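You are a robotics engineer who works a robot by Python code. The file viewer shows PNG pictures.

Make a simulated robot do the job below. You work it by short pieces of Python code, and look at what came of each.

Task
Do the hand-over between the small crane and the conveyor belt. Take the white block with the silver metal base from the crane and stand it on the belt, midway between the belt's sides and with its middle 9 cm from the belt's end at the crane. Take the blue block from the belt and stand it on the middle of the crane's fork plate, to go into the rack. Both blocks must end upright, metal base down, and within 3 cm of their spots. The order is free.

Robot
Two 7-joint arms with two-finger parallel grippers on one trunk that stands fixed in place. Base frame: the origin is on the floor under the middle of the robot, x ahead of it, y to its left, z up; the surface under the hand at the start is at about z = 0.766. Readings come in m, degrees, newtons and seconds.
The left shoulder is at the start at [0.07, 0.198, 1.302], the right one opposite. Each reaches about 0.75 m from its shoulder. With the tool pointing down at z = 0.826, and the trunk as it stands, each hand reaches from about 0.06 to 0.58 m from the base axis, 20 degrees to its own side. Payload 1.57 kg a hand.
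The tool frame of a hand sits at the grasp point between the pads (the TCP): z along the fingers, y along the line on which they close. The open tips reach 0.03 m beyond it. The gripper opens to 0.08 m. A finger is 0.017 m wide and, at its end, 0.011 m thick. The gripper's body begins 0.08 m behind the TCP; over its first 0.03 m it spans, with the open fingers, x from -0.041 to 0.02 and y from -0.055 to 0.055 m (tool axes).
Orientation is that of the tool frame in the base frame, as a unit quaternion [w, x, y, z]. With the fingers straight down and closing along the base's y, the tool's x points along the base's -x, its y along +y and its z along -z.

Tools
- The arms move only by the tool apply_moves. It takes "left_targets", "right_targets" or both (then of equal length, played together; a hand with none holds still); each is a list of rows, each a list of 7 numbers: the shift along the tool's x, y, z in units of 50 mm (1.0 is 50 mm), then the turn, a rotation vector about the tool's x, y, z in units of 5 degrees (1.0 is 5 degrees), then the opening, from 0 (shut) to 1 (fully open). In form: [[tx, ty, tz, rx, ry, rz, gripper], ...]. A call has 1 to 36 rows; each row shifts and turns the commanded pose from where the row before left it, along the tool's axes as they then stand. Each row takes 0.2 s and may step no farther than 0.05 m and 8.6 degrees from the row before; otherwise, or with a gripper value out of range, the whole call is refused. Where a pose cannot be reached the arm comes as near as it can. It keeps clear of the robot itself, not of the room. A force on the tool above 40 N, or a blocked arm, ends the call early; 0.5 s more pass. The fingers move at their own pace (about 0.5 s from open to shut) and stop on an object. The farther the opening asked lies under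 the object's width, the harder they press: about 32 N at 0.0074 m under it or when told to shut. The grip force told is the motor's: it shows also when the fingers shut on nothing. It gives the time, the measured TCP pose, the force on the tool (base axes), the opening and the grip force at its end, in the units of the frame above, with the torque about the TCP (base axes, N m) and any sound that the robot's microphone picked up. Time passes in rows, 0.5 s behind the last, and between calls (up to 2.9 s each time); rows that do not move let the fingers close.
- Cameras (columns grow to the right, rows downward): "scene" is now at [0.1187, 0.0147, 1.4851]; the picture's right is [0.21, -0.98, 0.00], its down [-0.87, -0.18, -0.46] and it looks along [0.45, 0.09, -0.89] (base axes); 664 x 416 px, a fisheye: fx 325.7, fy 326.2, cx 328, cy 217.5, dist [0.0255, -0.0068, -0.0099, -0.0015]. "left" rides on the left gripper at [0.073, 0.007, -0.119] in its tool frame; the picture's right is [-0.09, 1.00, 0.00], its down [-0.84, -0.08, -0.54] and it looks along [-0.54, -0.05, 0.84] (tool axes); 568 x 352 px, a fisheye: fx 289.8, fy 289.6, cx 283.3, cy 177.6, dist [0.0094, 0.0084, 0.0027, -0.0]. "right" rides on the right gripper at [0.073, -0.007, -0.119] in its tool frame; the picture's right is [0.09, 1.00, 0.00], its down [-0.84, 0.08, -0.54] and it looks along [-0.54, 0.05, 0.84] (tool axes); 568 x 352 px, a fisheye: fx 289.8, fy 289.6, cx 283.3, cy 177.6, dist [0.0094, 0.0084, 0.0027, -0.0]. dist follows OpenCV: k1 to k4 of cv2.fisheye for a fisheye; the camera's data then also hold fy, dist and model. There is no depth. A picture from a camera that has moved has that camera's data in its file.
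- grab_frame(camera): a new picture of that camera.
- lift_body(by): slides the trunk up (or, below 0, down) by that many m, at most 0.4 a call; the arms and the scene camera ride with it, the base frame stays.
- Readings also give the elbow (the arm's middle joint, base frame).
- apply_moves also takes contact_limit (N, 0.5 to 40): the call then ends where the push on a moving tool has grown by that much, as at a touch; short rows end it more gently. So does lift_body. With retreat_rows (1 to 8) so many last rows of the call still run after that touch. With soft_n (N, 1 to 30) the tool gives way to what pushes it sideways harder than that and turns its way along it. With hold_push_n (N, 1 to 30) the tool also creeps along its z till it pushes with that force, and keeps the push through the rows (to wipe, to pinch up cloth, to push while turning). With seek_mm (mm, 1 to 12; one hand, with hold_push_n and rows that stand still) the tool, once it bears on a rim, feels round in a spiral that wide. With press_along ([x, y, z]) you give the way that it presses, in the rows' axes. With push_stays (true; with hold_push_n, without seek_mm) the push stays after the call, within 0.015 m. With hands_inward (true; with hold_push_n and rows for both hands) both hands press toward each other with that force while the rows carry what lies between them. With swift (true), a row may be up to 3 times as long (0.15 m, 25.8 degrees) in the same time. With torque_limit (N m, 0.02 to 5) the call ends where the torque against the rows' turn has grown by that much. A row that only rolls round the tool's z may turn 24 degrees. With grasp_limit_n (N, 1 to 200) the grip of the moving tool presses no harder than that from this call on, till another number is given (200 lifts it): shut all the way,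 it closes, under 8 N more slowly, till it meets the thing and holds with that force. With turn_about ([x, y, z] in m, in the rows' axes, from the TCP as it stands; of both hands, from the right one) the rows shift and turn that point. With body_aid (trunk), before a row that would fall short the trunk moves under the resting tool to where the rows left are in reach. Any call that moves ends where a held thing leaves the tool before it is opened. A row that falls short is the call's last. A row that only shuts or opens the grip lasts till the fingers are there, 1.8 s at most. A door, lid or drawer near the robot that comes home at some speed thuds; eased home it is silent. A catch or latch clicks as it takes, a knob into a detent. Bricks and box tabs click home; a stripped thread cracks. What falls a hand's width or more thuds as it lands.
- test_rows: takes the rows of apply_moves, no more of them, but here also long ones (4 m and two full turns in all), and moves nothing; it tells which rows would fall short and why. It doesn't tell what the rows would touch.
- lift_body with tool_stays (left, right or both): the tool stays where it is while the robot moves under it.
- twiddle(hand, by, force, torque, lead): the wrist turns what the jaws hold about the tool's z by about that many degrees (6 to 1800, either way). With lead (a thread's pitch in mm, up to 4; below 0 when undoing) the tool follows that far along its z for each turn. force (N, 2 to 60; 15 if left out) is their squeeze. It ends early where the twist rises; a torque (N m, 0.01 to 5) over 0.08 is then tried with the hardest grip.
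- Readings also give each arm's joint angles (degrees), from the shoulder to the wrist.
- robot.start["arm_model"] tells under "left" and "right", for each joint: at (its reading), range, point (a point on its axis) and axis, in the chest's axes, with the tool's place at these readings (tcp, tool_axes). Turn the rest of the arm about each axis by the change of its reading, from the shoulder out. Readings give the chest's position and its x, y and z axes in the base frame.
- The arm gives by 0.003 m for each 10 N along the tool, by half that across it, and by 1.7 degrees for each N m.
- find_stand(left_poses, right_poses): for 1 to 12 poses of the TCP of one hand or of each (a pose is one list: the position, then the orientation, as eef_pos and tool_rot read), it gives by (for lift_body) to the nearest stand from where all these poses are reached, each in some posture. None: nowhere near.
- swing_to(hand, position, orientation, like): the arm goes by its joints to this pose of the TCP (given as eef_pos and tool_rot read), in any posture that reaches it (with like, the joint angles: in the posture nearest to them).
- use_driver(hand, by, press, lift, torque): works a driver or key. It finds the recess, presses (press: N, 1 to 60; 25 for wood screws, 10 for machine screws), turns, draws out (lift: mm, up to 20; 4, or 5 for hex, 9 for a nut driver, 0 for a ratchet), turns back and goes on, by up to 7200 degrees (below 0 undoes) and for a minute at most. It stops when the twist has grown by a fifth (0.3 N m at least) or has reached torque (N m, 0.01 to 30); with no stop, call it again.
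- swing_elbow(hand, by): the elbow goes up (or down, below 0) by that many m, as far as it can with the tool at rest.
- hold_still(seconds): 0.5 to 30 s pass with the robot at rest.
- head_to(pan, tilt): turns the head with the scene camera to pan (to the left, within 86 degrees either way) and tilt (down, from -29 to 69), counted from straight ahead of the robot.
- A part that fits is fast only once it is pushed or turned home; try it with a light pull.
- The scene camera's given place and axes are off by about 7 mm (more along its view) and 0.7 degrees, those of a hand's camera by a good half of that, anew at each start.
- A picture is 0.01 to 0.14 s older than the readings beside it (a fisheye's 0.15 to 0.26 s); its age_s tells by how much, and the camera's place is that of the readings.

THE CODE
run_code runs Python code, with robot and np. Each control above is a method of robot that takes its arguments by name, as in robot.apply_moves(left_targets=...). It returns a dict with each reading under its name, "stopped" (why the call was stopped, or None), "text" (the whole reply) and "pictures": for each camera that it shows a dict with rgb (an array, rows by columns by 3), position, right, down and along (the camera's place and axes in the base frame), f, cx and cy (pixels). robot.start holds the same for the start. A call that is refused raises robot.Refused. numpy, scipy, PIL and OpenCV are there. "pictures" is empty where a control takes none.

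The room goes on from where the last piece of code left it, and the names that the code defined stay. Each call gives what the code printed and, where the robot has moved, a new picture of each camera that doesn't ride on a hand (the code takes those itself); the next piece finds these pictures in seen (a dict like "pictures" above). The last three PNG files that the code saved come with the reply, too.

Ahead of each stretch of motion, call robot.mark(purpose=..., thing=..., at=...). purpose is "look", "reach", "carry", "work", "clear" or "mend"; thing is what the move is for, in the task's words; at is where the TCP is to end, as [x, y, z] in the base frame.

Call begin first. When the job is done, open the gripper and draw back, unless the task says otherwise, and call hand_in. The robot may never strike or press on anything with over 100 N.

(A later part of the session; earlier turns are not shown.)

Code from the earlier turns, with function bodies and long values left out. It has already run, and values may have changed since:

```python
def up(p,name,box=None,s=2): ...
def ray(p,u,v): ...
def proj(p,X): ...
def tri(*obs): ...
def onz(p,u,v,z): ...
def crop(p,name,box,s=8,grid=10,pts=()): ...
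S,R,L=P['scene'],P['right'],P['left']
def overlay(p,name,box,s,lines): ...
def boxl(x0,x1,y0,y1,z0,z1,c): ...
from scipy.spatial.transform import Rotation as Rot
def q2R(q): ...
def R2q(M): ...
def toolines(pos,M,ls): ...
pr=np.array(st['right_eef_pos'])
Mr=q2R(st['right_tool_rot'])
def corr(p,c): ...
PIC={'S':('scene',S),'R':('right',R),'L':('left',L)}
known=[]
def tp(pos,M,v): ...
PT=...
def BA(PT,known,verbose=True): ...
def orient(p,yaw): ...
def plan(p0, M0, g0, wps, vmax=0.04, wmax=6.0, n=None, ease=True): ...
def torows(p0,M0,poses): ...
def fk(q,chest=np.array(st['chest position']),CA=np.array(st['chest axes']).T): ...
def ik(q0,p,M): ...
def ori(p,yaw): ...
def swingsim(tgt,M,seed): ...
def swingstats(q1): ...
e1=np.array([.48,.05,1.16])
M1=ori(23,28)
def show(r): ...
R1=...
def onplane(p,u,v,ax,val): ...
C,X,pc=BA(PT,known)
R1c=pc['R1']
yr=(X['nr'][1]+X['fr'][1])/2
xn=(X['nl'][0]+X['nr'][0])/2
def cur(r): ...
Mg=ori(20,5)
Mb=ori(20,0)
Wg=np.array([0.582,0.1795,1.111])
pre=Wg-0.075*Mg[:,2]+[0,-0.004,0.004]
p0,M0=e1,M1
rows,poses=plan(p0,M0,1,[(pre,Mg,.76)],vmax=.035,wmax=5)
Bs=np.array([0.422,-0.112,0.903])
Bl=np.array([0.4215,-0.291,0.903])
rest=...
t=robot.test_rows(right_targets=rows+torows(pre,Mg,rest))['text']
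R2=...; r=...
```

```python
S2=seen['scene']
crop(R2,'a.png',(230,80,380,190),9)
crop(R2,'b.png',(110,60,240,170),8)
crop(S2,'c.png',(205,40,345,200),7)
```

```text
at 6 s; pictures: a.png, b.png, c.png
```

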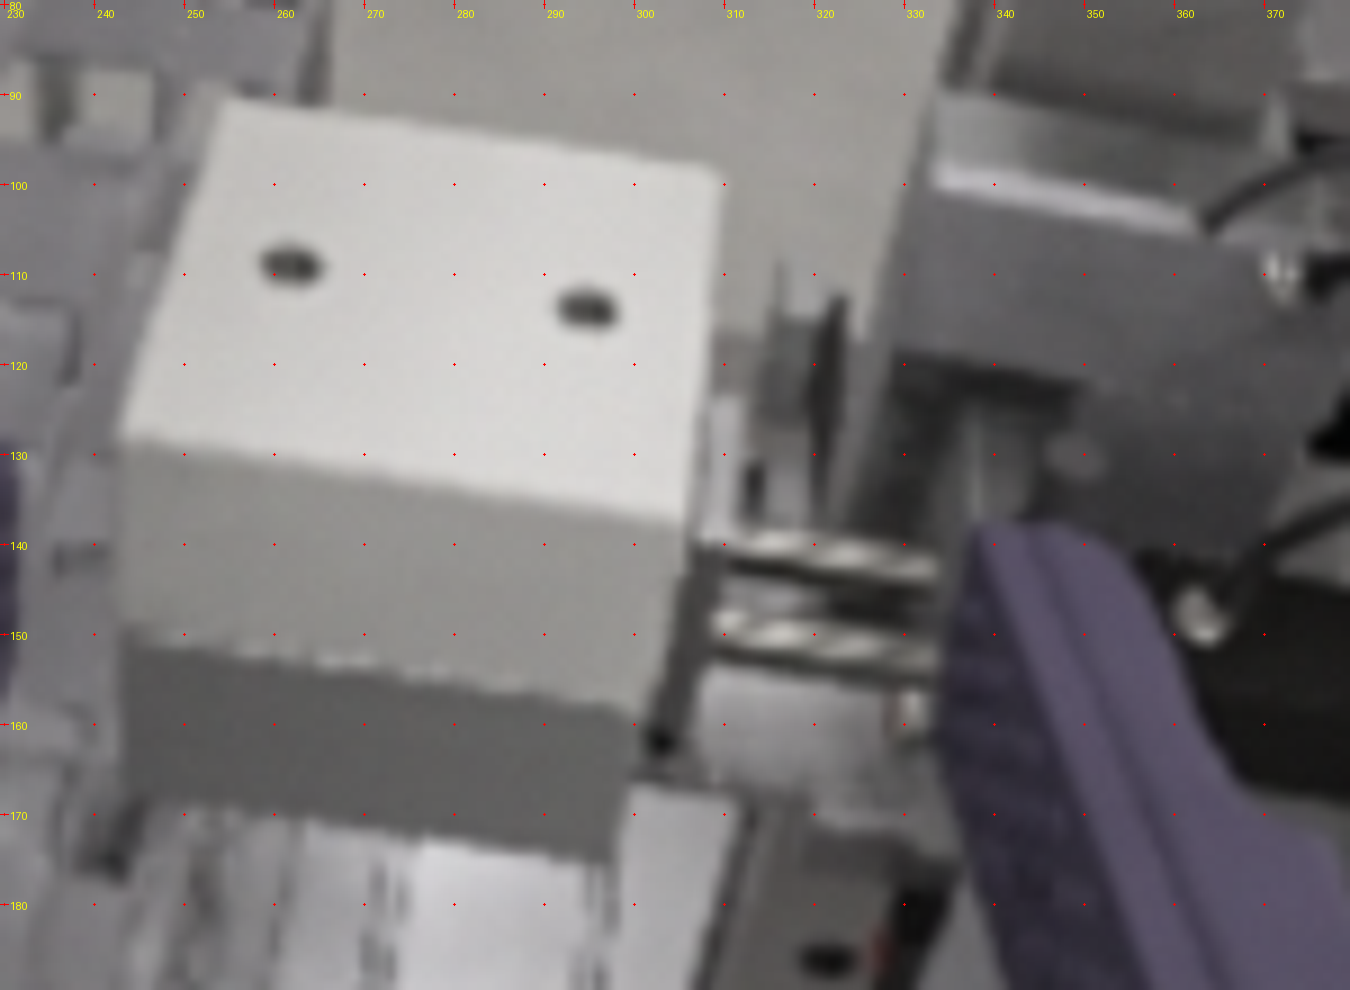

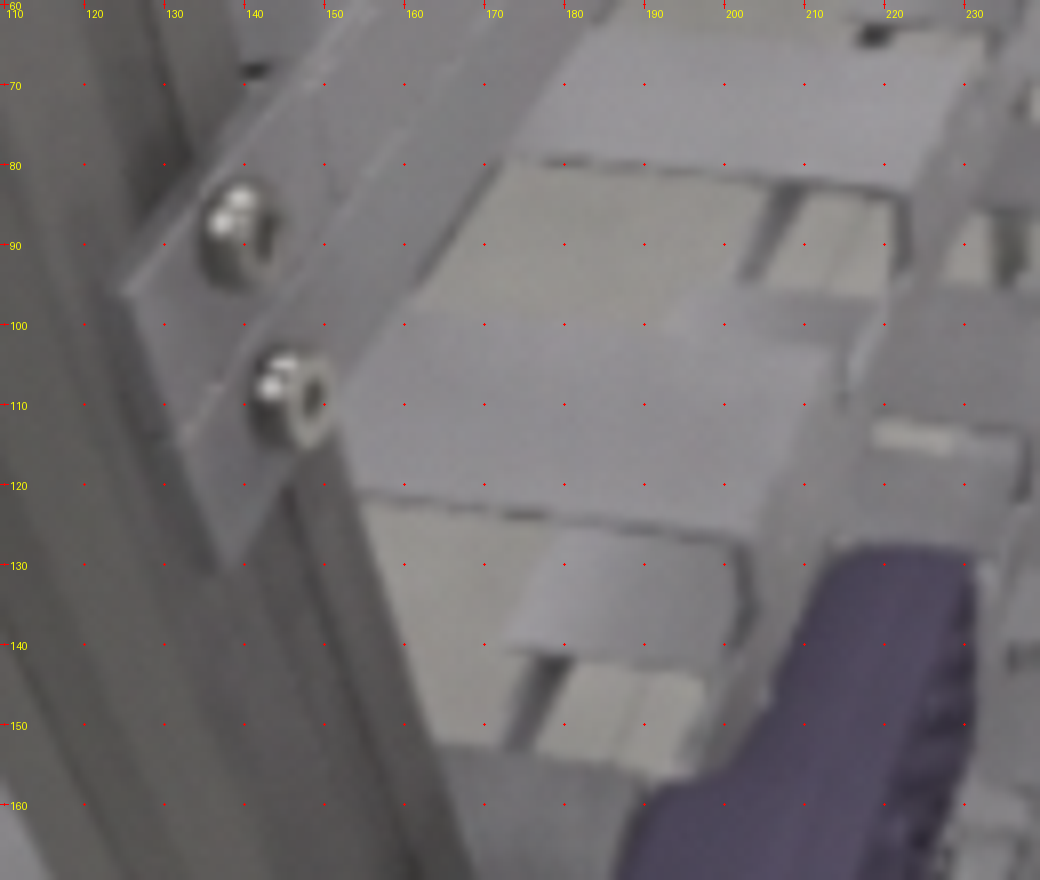

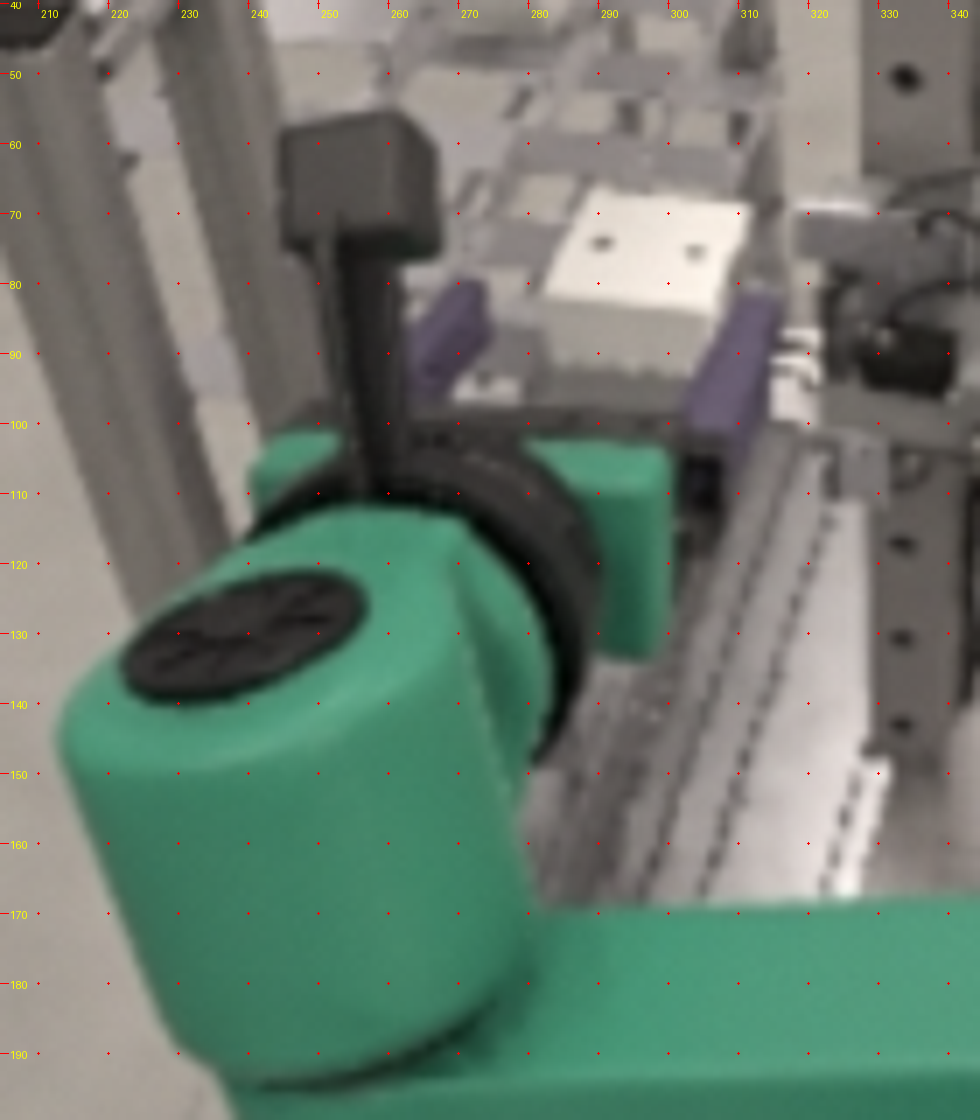

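```python
PIC['R2']=('right',R2);PIC['S2']=('scene',S2)
for k,uv in dict(h1=(262,109),h2=(294.8,113.8),nl=(242.5,127.8),nr=(305.8,137.8),fr=(310,98.3),fl=(254.3,90.3),m1=(363.7,59.8),m4=(378.3,10.3),m2=(321.3,186.2),m3=(315,205),knob=(362.8,148)).items(): PT[k]['R2']=uv
PT['h1']['S2']=(290.4,74.2);PT['h2']['S2']=(304,75.4)
PT['s3']['R2']=(145,99.5)
PT['s3a']={'R1':(93.3,22.7),'R2':(142.2,89)};PT['s3b']={'R1':(96.8,34),'R2':(148.6,109.2)}
PT['pl_n']={'R1':(240.3,91.7),'R2':(309.3,139.5)};PT['pl_f']={'R1':(252,81.8),'R2':(310.6,123.5)};PT['pl_s']={'R1':(239.3,111.4),'R2':(302.8,162)}
PT['bl']={'R1':(197.5,104.5),'R2':(243,167.5)};PT['br']={'R1':(229,120.5),'R2':(298,175.5)}
PT['bp']={'R1':(260,61),'R2':(333.3,99.5)}
p2,M2=cur(r)
known2=known+[('S2',tp(p2,M2,[.0085,.0307,.03]),np.array([271.5,79.5]),2.0),('S2',tp(p2,M2,[.0085,-.0307,.03]),np.array([274.5,80]),1e3)]
known2=known
C,X,pc=BA(PT,known2);R1c=pc['R1'];R2c=pc['R2']
def fingers(g,t=.012): return boxl(-.0085,.0085,g/2,g/2+t,-.06,.03,'yellow')+boxl(-.0085,.0085,-g/2-t,-g/2,-.06,.03,'yellow')
overlay(R2c,'a.png',(130,80,440,290),4,toolines(p2,M2,fingers(.0614)))
overlay(pc['S2'],'b.png',(240,50,345,130),8,toolines(p2,M2,fingers(.0614)))
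overlay(R1c,'c.png',(130,20,310,150),7,toolines(Wg,Mg,fingers(.0614)))
```

```text
scene [  5.9915   3.0416 -10.6555] [ 0.4713 -0.7556 -0.2313]
right [-1.5384  0.0847 -3.7618] [-0.1643  0.463   0.2069]
left [ 2.4059 -0.5993 -0.6739] [-0.0012  0.1788  0.0713]
known S [ 0.3 -0. ]
known S [-0.5 -0.1]
known S [-1.1  0.7]
known S [-2.   1.1]
known R [-0.9 -0.9]
known R [ 1.5 -0.5]
h1 [0.5962 0.1933 1.1077] [('S', 0.4), ('R', 0.2), ('R1', 0.2), ('R2', 0.1), ('S2', 0.2)]
h2 [0.5964 0.1673 1.1074] [('S', 0.1), ('R', 0.3), ('R1', 0.3), ('R2', 0.1), ('S2', 0.6)]
bh1 [ 0.4354 -0.2779  0.8997] [('S', 0.1), ('R', 0.1), ('L', 0.3)]
bh2 [ 0.4351 -0.3032  0.9003] [('S', 0.2), ('R', 0.2), ('L', 0.2)]
railend [ 0.4085 -0.0622  0.8478] [('S', 0.2), ('R', 0.1), ('L', 0.1)]
railstart [ 0.4064 -0.1639  0.8559] [('S', 0.7), ('R', 0.6), ('L', 0.2)]
screw1 [ 0.4055 -0.1901  0.8703] [('S', 0.1), ('R', 0.1)]
screw2 [ 0.4054 -0.2331  0.8713] [('S', 0.0), ('R', 0.0)]
m1 [0.6395 0.1177 1.1427] [('S', 0.3), ('R', 0.1), ('R1', 0.1), ('R2', 0.1)]
m2 [0.6396 0.1184 0.9606] [('S', 0.1), ('R', 0.6), ('R1', 0.7), ('R2', 0.4)]
m3 [0.6397 0.1184 0.915 ] [('S', 0.2), ('R', 0.2), ('R1', 0.1), ('R2', 0.1)]
m4 [0.6392 0.1177 1.188 ] [('S', 0.3), ('R', 0.4), ('R2', 0.1)]
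m5 [0.6402 0.1184 1.2332] [('S', 0.0), ('R', 0.0)]
knob [0.5781 0.1116 1.0997] [('S', 0.0), ('R', 0.3), ('R1', 0.5), ('R2', 0.5)]
red [ 0.5152 -0.2278  0.8485] [('S', 0.6), ('R', 0.1), ('L', 0.9)]
w1 [0.5089 0.0994 0.8499] [('S', 0.4), ('R', 0.5), ('L', 0.2)]
w2 [0.4861 0.0984 0.8482] [('S', 1.0), ('R', 0.6), ('L', 0.1)]
tc [0.4024 0.2982 0.7959] [('S', 0.6), ('R', 0.4), ('L', 0.2)]
nl [0.5726 0.2037 1.107 ] [('S', 1.0), ('R', 0.2), ('R1', 0.3), ('R2', 0.3)]
nr [0.5732 0.1569 1.1059] [('S', 0.2), ('R', 0.1), ('R1', 0.0), ('R2', 0.1)]
fr [0.6182 0.1565 1.1083] [('S', 0.2), ('R', 0.8), ('R1', 0.7), ('R2', 0.2)]
fl [0.6195 0.2038 1.1076] [('S', 0.2), ('R', 0.5), ('R1', 0.2), ('R2', 0.0)]
s3 [0.4966 0.2241 1.1897] [('R1', 0.2), ('S', 1.6), ('R2', 0.3)]
s2 [0.4983 0.2278 1.1106] [('R', 0.4), ('R1', 0.3), ('S', 2.4)]
s1 [0.4989 0.2274 1.0346] [('R', 0.5), ('R1', 0.2), ('S', 1.3)]
s3a [0.4974 0.2245 1.194 ] [('R1', 0.4), ('R2', 0.2)]
s3b [0.4972 0.2241 1.1844] [('R1', 0.1), ('R2', 0.0)]
pl_n [0.5864 0.1528 1.0914] [('R1', 0.3), ('R2', 0.2)]
pl_f [0.6069 0.1527 1.0907] [('R1', 0.0), ('R2', 0.0)]
pl_s [0.5854 0.154  1.0642] [('R1', 0.3), ('R2', 0.2)]
bl [0.5736 0.2042 1.0591] [('R1', 0.3), ('R2', 0.2)]
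br [0.5709 0.1568 1.0621] [('R1', 1.1), ('R2', 0.8)]
bp [0.6009 0.1403 1.1243] [('R1', 0.5), ('R2', 0.4)]
at 6 s; pictures: a.png, b.png, c.png
```

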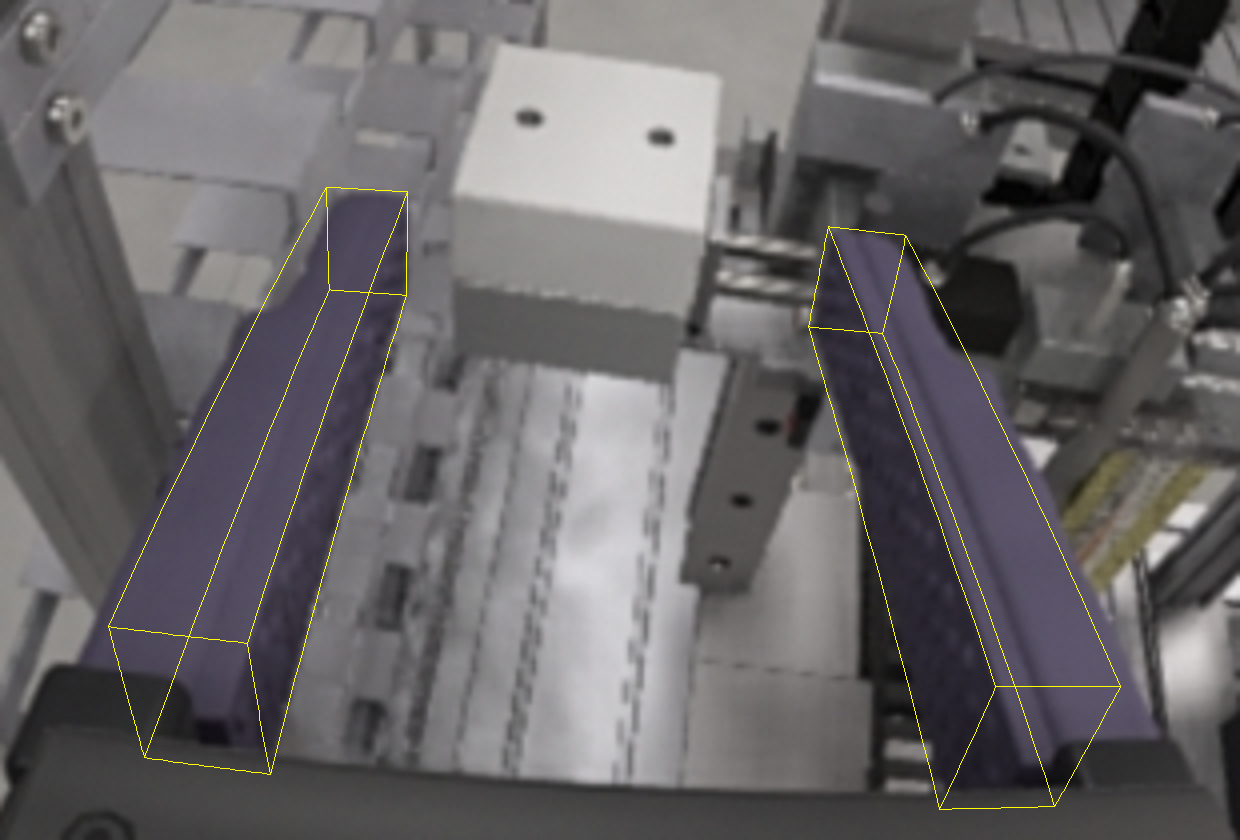

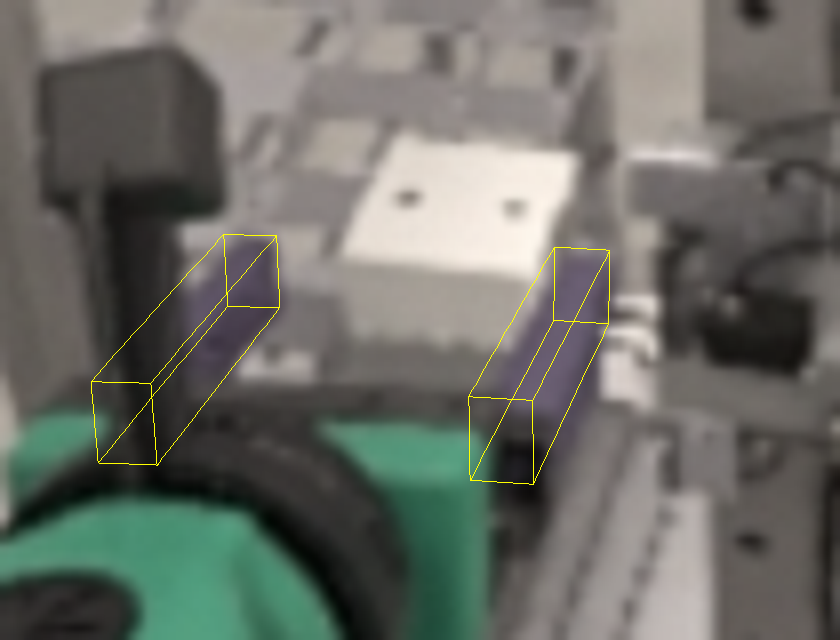

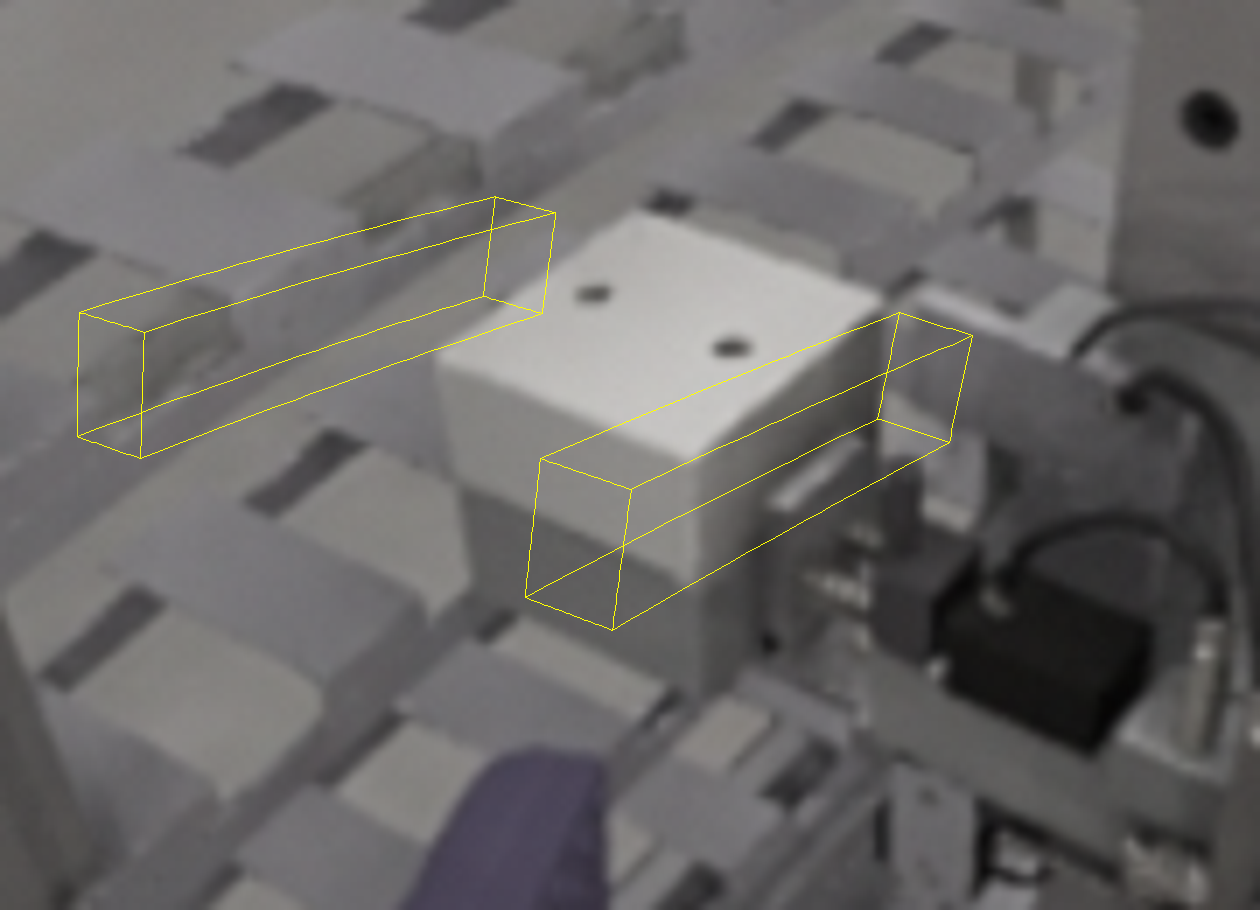

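```python
Sc,Rc=pc['S'],pc['R']
print(tri((R1c,260,61),(R2c,333.3,99.5),(Sc,317.3,69)))
print(tri((R1c,260,61),(Sc,317.3,69)),tri((R2c,333.3,99.5),(Sc,317.3,69)))
print('low corner',tri((R1c,260,78),(R2c,328.5,118.5),(Sc,317.5,77)))
print('post',tri((R1c,258.3,85.5),(Sc,323.5,78.5)))
for x in(.575,.585,.595,.605): 
    q=onplane(R1c,258.3,85.5,0,x);print(q,proj(Sc,q),proj(R2c,q),proj(Rc,q))
print('box',tri((R1c,254,100),(Sc,321.5,86)))
crop(S,'a.png',(295,55,355,115),16,5);crop(R,'b.png',(455,210,515,275),16,5);crop(R1,'c.png',(230,50,300,130),14,5)
```

```text
(array([0.6008, 0.14  , 1.1239]), [array([0.1, 1. ]), array([0.4, 0.1]), array([-0.3, -0.5])])
(array([0.5975, 0.1384, 1.1264]), [array([-0.3,  0.9]), array([ 0. , -0.5])]) (array([0.6027, 0.1399, 1.1219]), [array([-0.1,  0.6]), array([ 0. , -0.3])])
low corner (array([0.6016, 0.1399, 1.1037]), [array([-0.1,  0.5]), array([-0. ,  0.1]), array([-0. , -0.3])])
post (array([0.5666, 0.1195, 1.1278]), [array([ 0.2, -1.2]), array([0.1, 0.6])])
[0.575  0.1248 1.1187] [321.8271  79.8676] [353.0204 130.7801] [490.1178 244.6593]
[0.585  0.1311 1.1094] [319.8829  80.1044] [341.2082 129.1153] [487.0849 245.0128]
[0.595  0.1373 1.1002] [318.0281  80.3331] [330.6363 127.6771] [484.2215 245.3413]
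[0.605  0.1436 1.091 ] [316.2569  80.5541] [321.1426 126.4272] [481.5141 245.6472]
box (array([0.5662, 0.1233, 1.11  ]), [array([ 0. , -1.2]), array([0.1, 0.6])])
at 6 s; pictures: a.png, b.png, c.png
```

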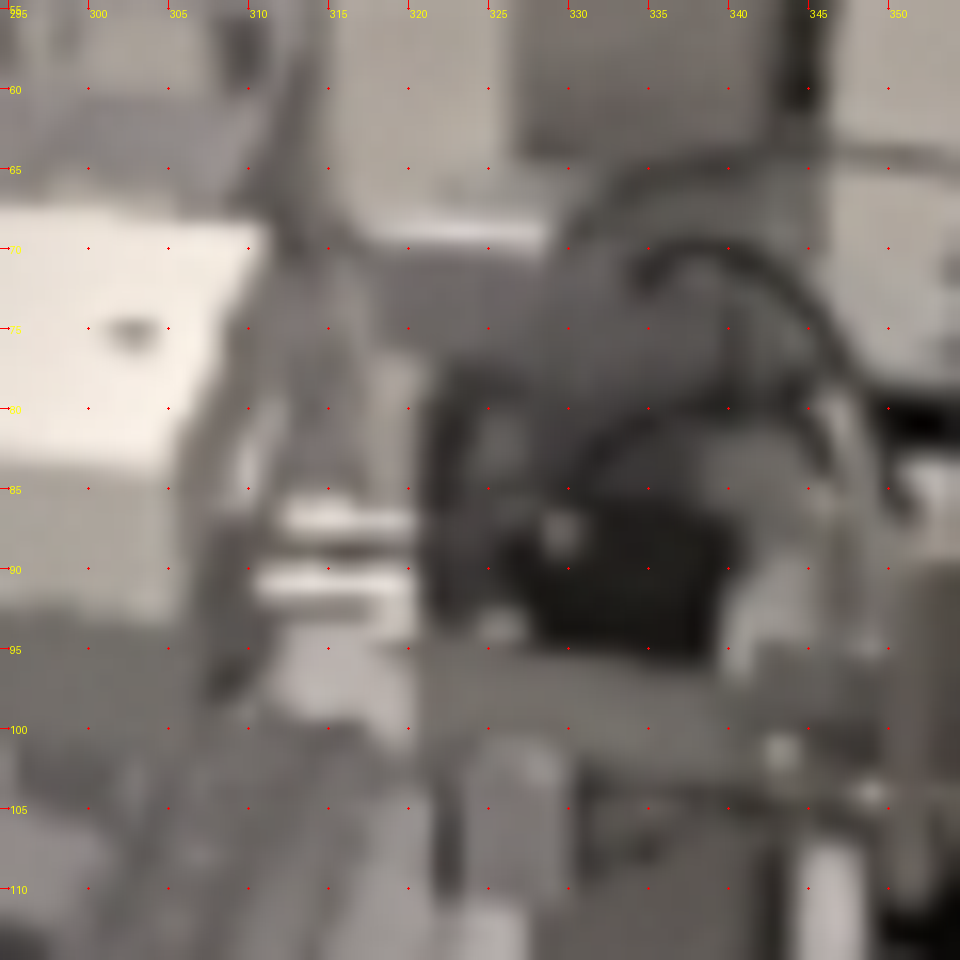

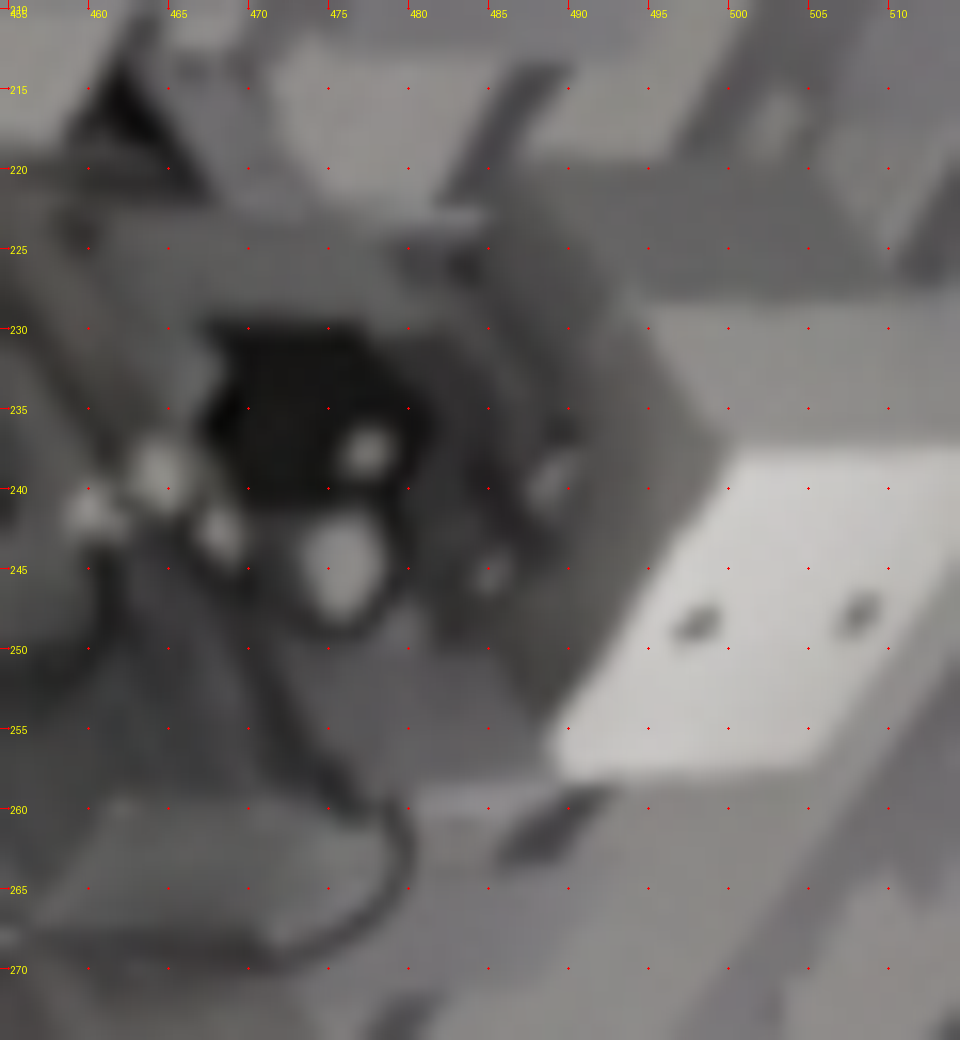

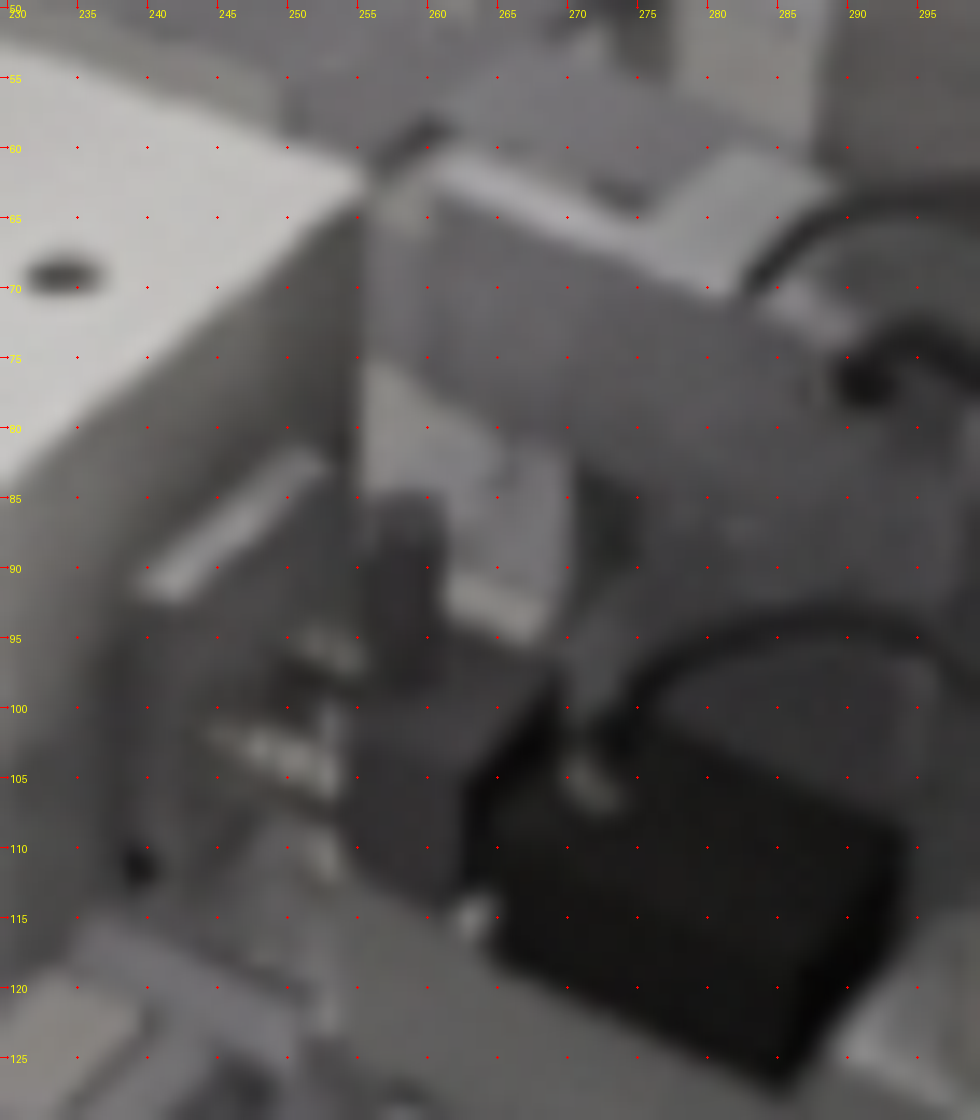

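```python
Wg=np.array([0.578,0.179,1.1115])
rows,poses=plan(pre,Mg,.76,[([0.540,0.1755,1.127],Mg,.725),(Wg,Mg,.725)],vmax=.012,ease=False)
robot.mark(purpose='reach',thing='white block',at=Wg.tolist())
r=robot.apply_moves(right_targets=rows,contact_limit=4);show(r)
R3=robot.grab_frame(camera='right')['pictures']['right'];up(R3,'a.png')
p3,M3=cur(r)
R3c=corr(R3,C['right'])
wb=boxl(.5728,.619,.1567,.2038,1.059,1.1072,'cyan')+boxl(.586,.607,.151,.155,1.06,1.091,'red')
overlay(R3c,'b.png',(170,80,420,260),5,toolines(p3,M3,fingers(r['right_grip_width']))+wb)
```

```text
{'stopped': "stopped in row 7 (right hand): the force on the tool changed by as much as was asked; the commanded pose now lies on the row's line, as far along as the tool got", 'clock': 9.6, 'right_eef_pos': [0.5656, 0.1772, 1.1142], 'right_tool_rot': [-0.023, 0.82, 0.038, 0.571], 'right_ft_force': [0.0, -0.2, -0.3], 'right_torque': [0.0, -0.01, 0.01], 'right_grip_width': 0.0586, 'right_grasp_force': 0.0, 'right_joint angles': [71.7, -11.0, -103.9, 69.8, 3.4, -75.3, -78.9], 'right_elbow': [0.2974, -0.1237, 1.2196], "right joints allow a turn about the tool's z of": [120.0, -120.0], 'chest position': [0.0047, 0.0032, 1.3025]}
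at 10 s; pictures: scene, a.png, b.png
```

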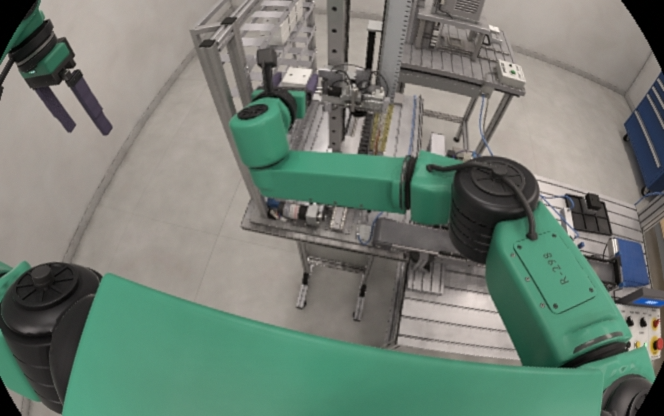

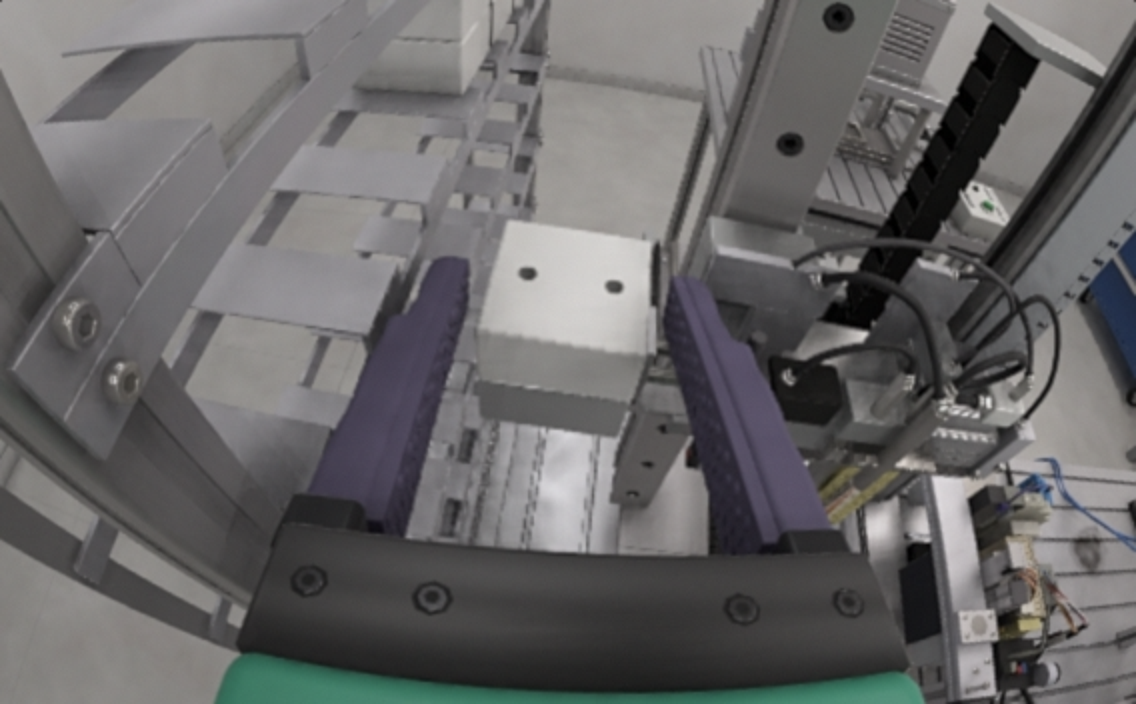

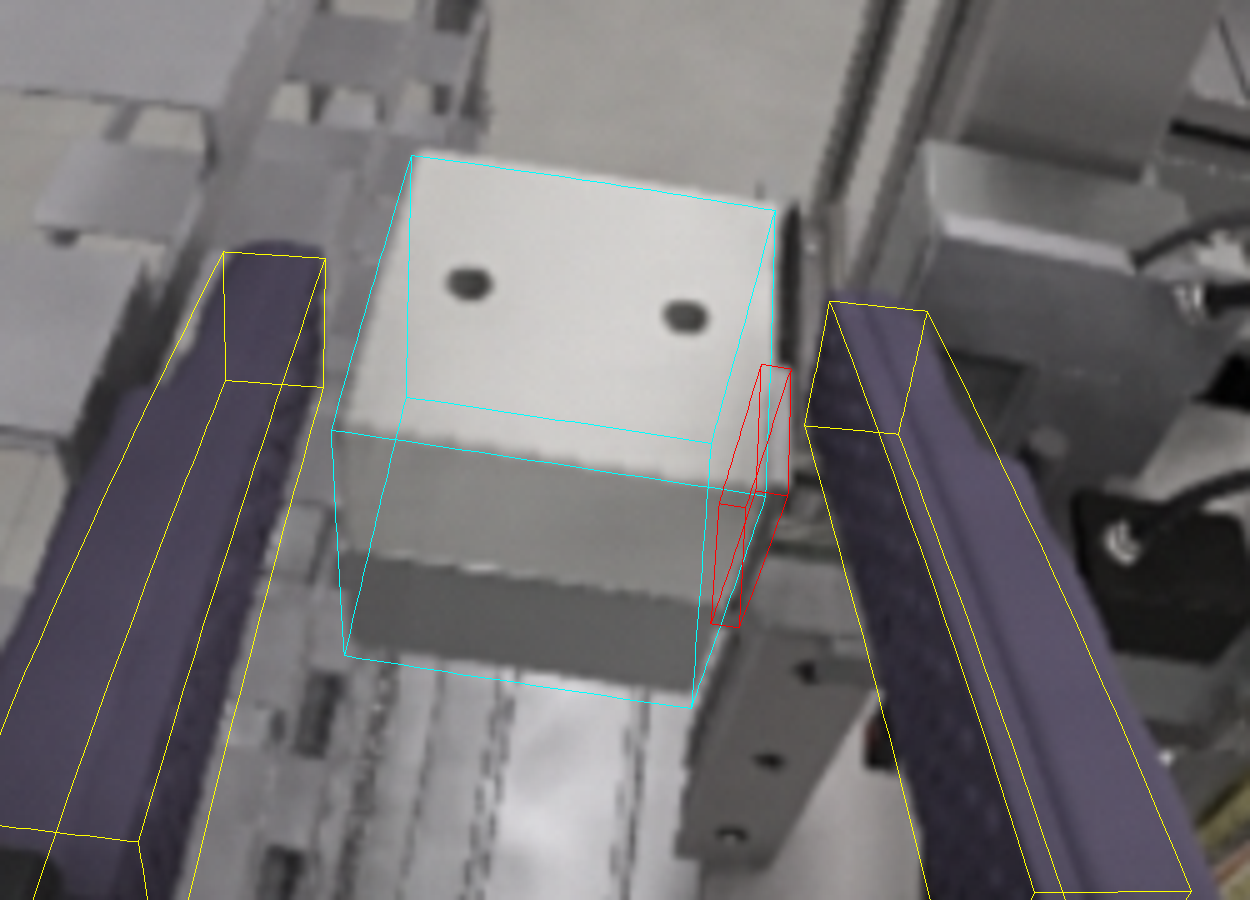

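```python
print(r['text'])
crop(R3,'a.png',(300,90,420,220),9)
crop(seen['scene'],'b.png',(205,30,345,180),7)
for nm,v in dict(rt_out_up=[.0085,.0403,.03],rt_out_lo=[-.0085,.0403,.03],rt_in_lo=[-.0085,.0293,.03],lt_out=[0,-.0403,.03],lcarrier=[0,-.0443,-.06],lbody=[0,-.04,-.08],lbody2=[-.041,-.04,-.08]).items(): print(nm,tp(p3,M3,v))
```

```text
clock: 9.6
left_eef_pos: [0.324, 0.4249, 1.247]
left_tool_rot: [-0.001, 0.0, 1.0, -0.001]
left_ft_force: [0.2, -0.5, -0.4]
left_torque: [0.0, 0.02, -0.01]
left_grip_width: 0.0801
left_grasp_force: 0.2
left_joint angles: [49.8, 106.6, -24.1, 117.7, 112.9, -107.9, 21.0]
left_elbow: [0.0413, 0.4407, 1.3583]
right_eef_pos: [0.5656, 0.1772, 1.1142]
right_tool_rot: [-0.023, 0.82, 0.038, 0.571]
right_ft_force: [0.0, -0.2, -0.3]
right_torque: [0.0, -0.01, 0.01]
right_grip_width: 0.0586
right_grasp_force: 0.0
right_joint angles: [71.7, -11.0, -103.9, 69.8, 3.4, -75.3, -78.9]
right_elbow: [0.2974, -0.1237, 1.2196]
right joints allow a turn about the tool's z of: [120.0, -120.0]
trunk travel left (down, up): [-0.875, 0.065]
chest position: [0.0047, 0.0032, 1.3025]
chest axes: [[1.0, 0.0, -0.003], [0.0, 1.0, -0.0022], [0.003, 0.0022, 1.0]]
head pan, tilt: [11.9, 62.6]
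stopped in row 7 (right hand): the force on the tool changed by as much as was asked; the commanded pose now lies on the row's line, as far along as the tool got
rt_out_up [0.6001 0.1398 1.112 ]
rt_out_lo [0.5943 0.1392 1.096 ]
rt_in_lo [0.5933 0.1501 1.096 ]
lt_out [0.5901 0.2198 1.1036]
lcarrier [0.5056 0.2165 1.1348]
lbody [0.4873 0.2106 1.1417]
lbody2 [0.4732 0.2091 1.1033]
at 10 s; pictures: a.png, b.png
```

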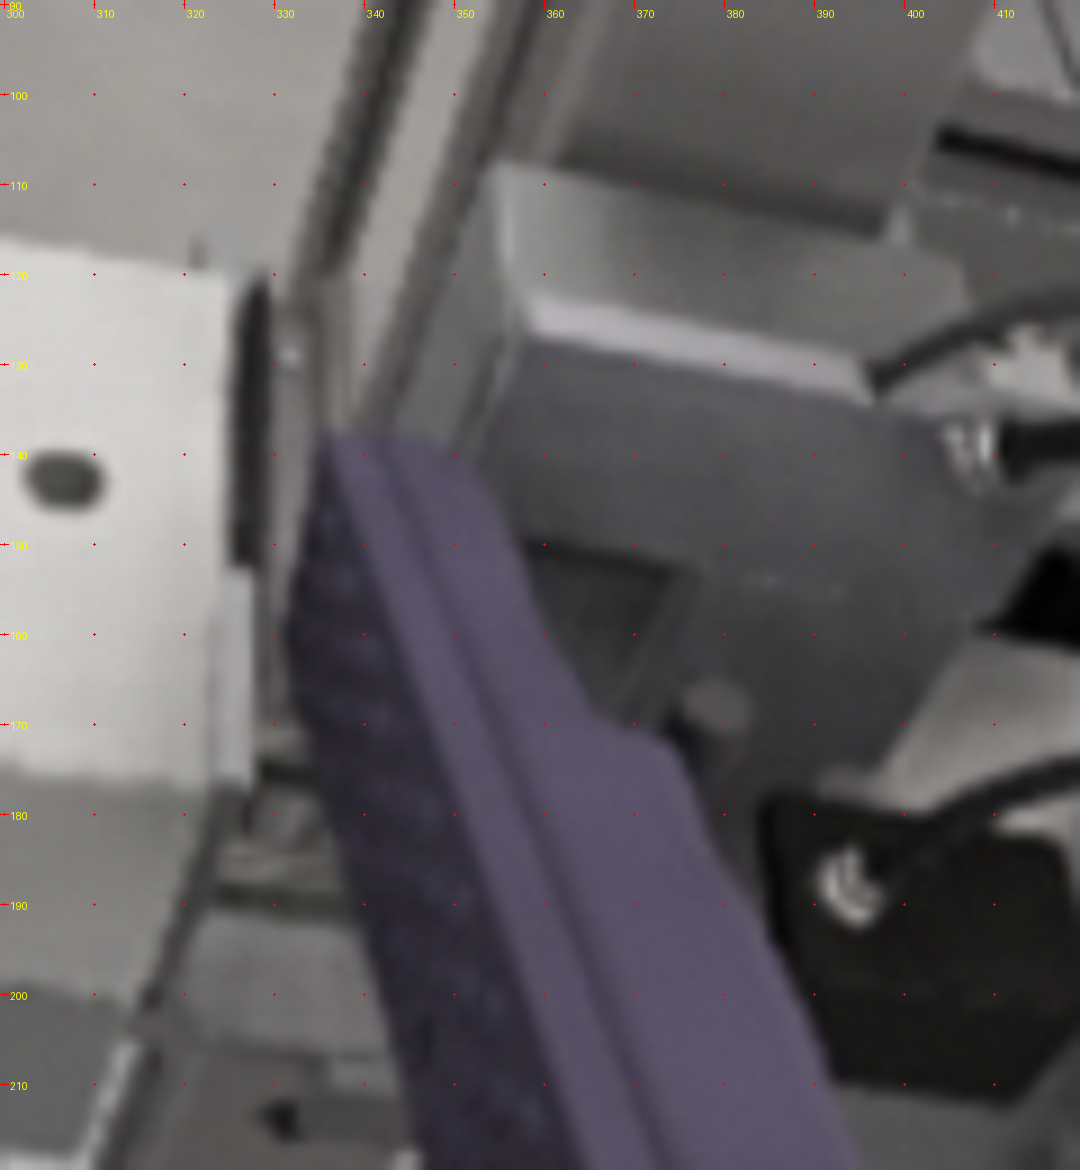

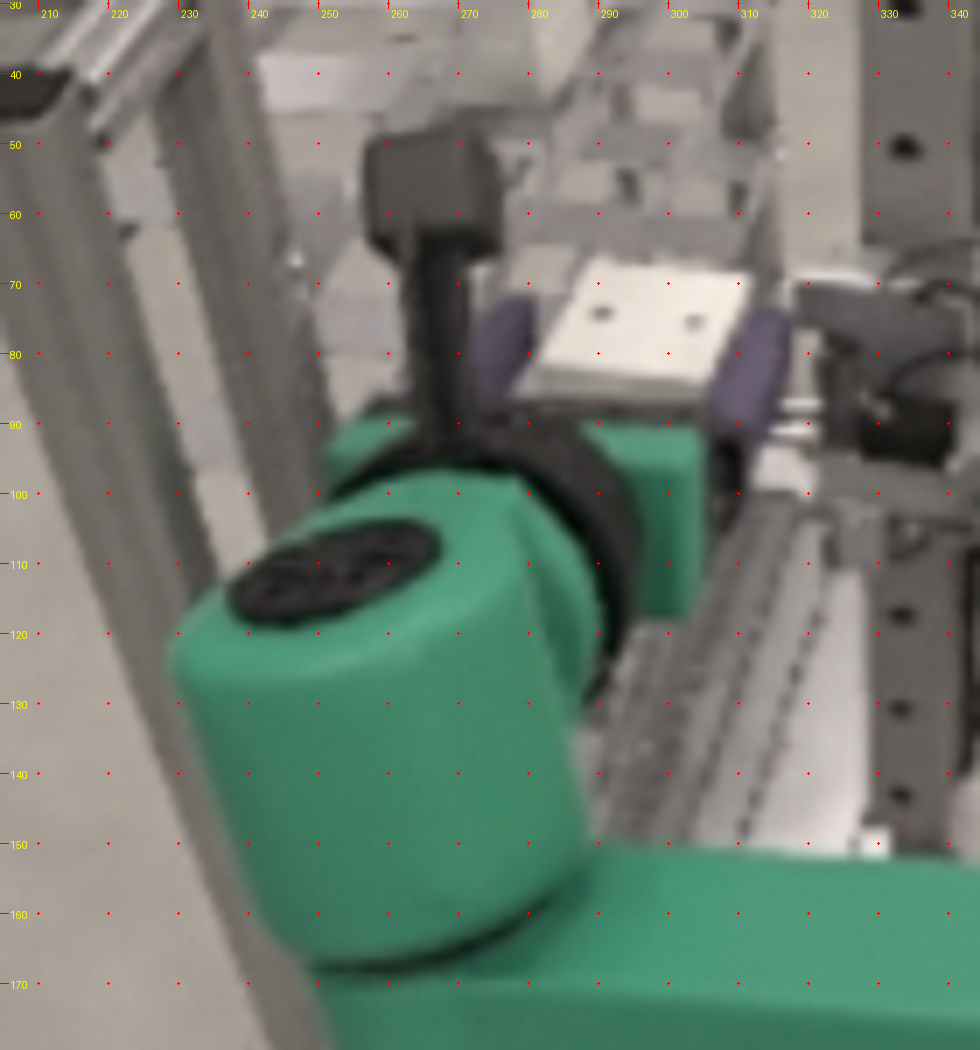

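```python
Wg=np.array([0.576,0.1792,1.112])
poses=[(p3+[0,.0005,0],M3,.668),(p3+[0,.001,0],M3,.668),(p3+[0.002,.0012,-.0004],M3,.668),((p3+Wg)/2+[0.001,.0005,0],M3,.668),(Wg,M3,.668)]
r=robot.apply_moves(right_targets=torows(p3,M3,poses),contact_limit=4);show(r)
R4=robot.grab_frame(camera='right')['pictures']['right']
p4,M4=cur(r);R4c=corr(R4,C['right'])
overlay(R4c,'b.png',(170,80,420,260),5,toolines(p4,M4,fingers(r['right_grip_width']))+wb)
```

```text
{'stopped': None, 'clock': 11.1, 'right_eef_pos': [0.5749, 0.1789, 1.1146], 'right_tool_rot': [-0.026, 0.818, 0.036, 0.573], 'right_ft_force': [-0.7, 0.1, -0.4], 'right_torque': [-0.05, -0.02, 0.02], 'right_grip_width': 0.0537, 'right_grasp_force': 0.1, 'right_joint angles': [71.6, -12.3, -104.2, 65.9, 3.4, -72.8, -78.3], 'right_elbow': [0.295, -0.1172, 1.218], "right joints allow a turn about the tool's z of": [120.0, -120.0], 'chest position': [0.0028, 0.0031, 1.302]}
at 11 s; pictures: scene, b.png
```

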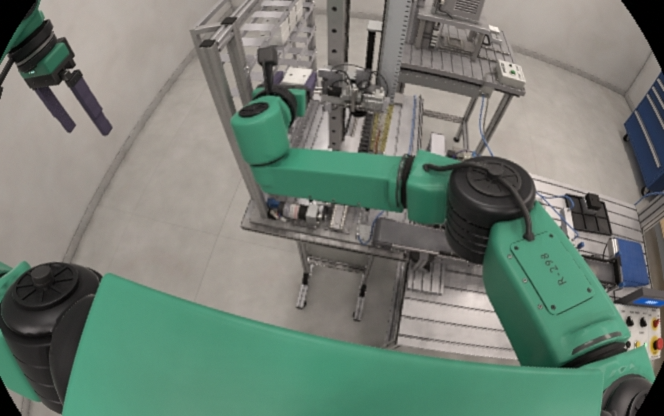

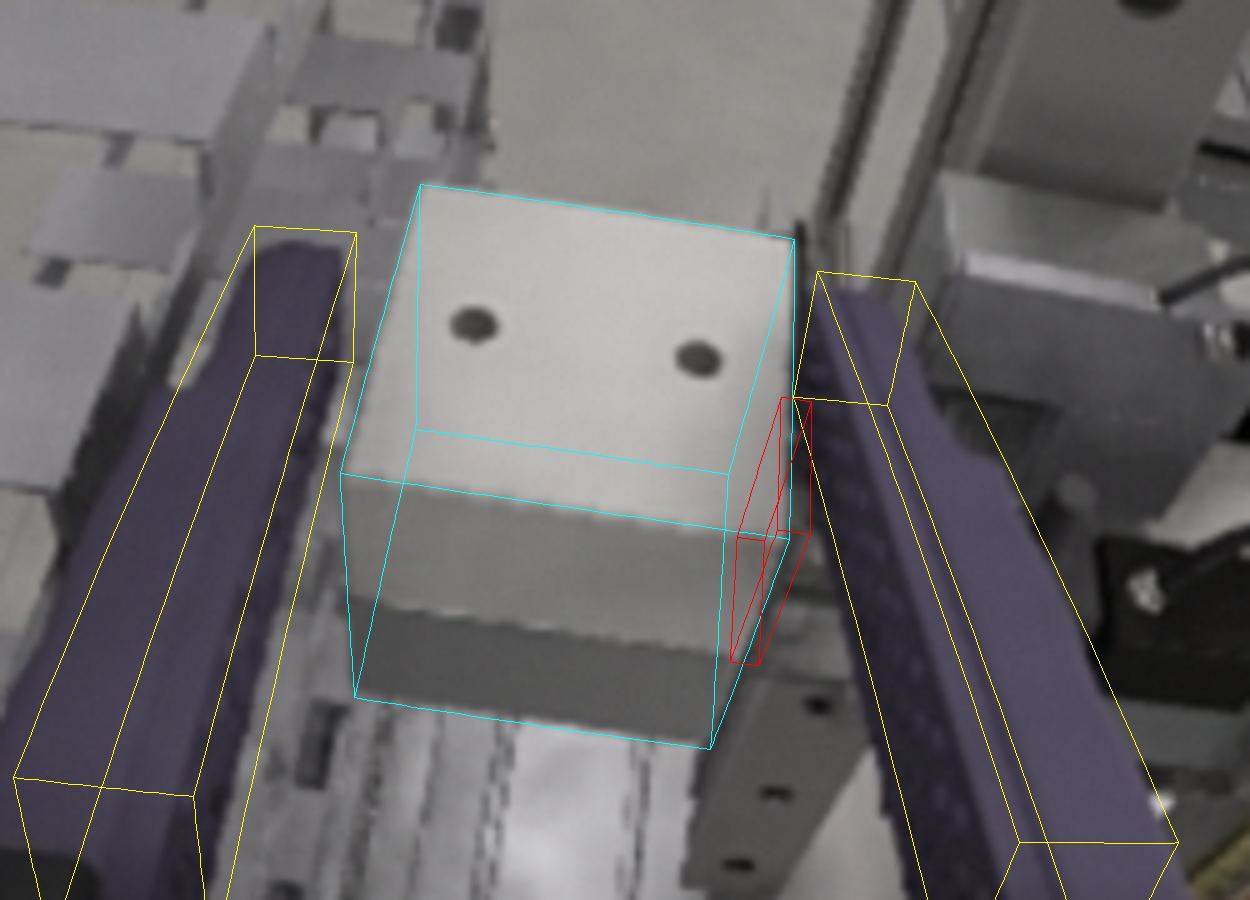

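```python
Acam=Mr.T@np.c_[R['right'],R['down'],R['along']]; ocam=Mr.T@(R['position']-pr)
def tcp_from(p):
    A=np.c_[p['right'],p['down'],p['along']]; M=A@np.linalg.inv(Acam); U,_,Vt=np.linalg.svd(M);M=U@Vt
    return p['position']-M@ocam,M
for nm,p in dict(R1=R1,R2=R2,R3=R3,R4=R4).items():
    a,M=tcp_from(p);print(nm,a,np.degrees(Rot.from_matrix(M@Mg.T).as_rotvec()))
g=robot.grab_frame(camera='right');print(g['text'])
R4=g['pictures']['right'];R4c=corr(R4,C['right']);p4,M4=tcp_from(R4);print(p4)
overlay(R4c,'b.png',(170,80,420,260),5,toolines(p4,M4,fingers(.0537))+wb)
```

```text
R1 [0.4801 0.0478 1.1599] [-0.6628  3.0578 23.1617]
R2 [0.511  0.1682 1.1404] [-0.0407  0.1142  0.3156]
R3 [0.5669 0.1767 1.1149] [-0.2496  0.2722  0.2633]
R4 [0.5734 0.1791 1.1135] [ 0.2139 -0.0119  0.1695]
taken
[0.5734 0.1791 1.1135]
at 11 s; pictures: b.png
```

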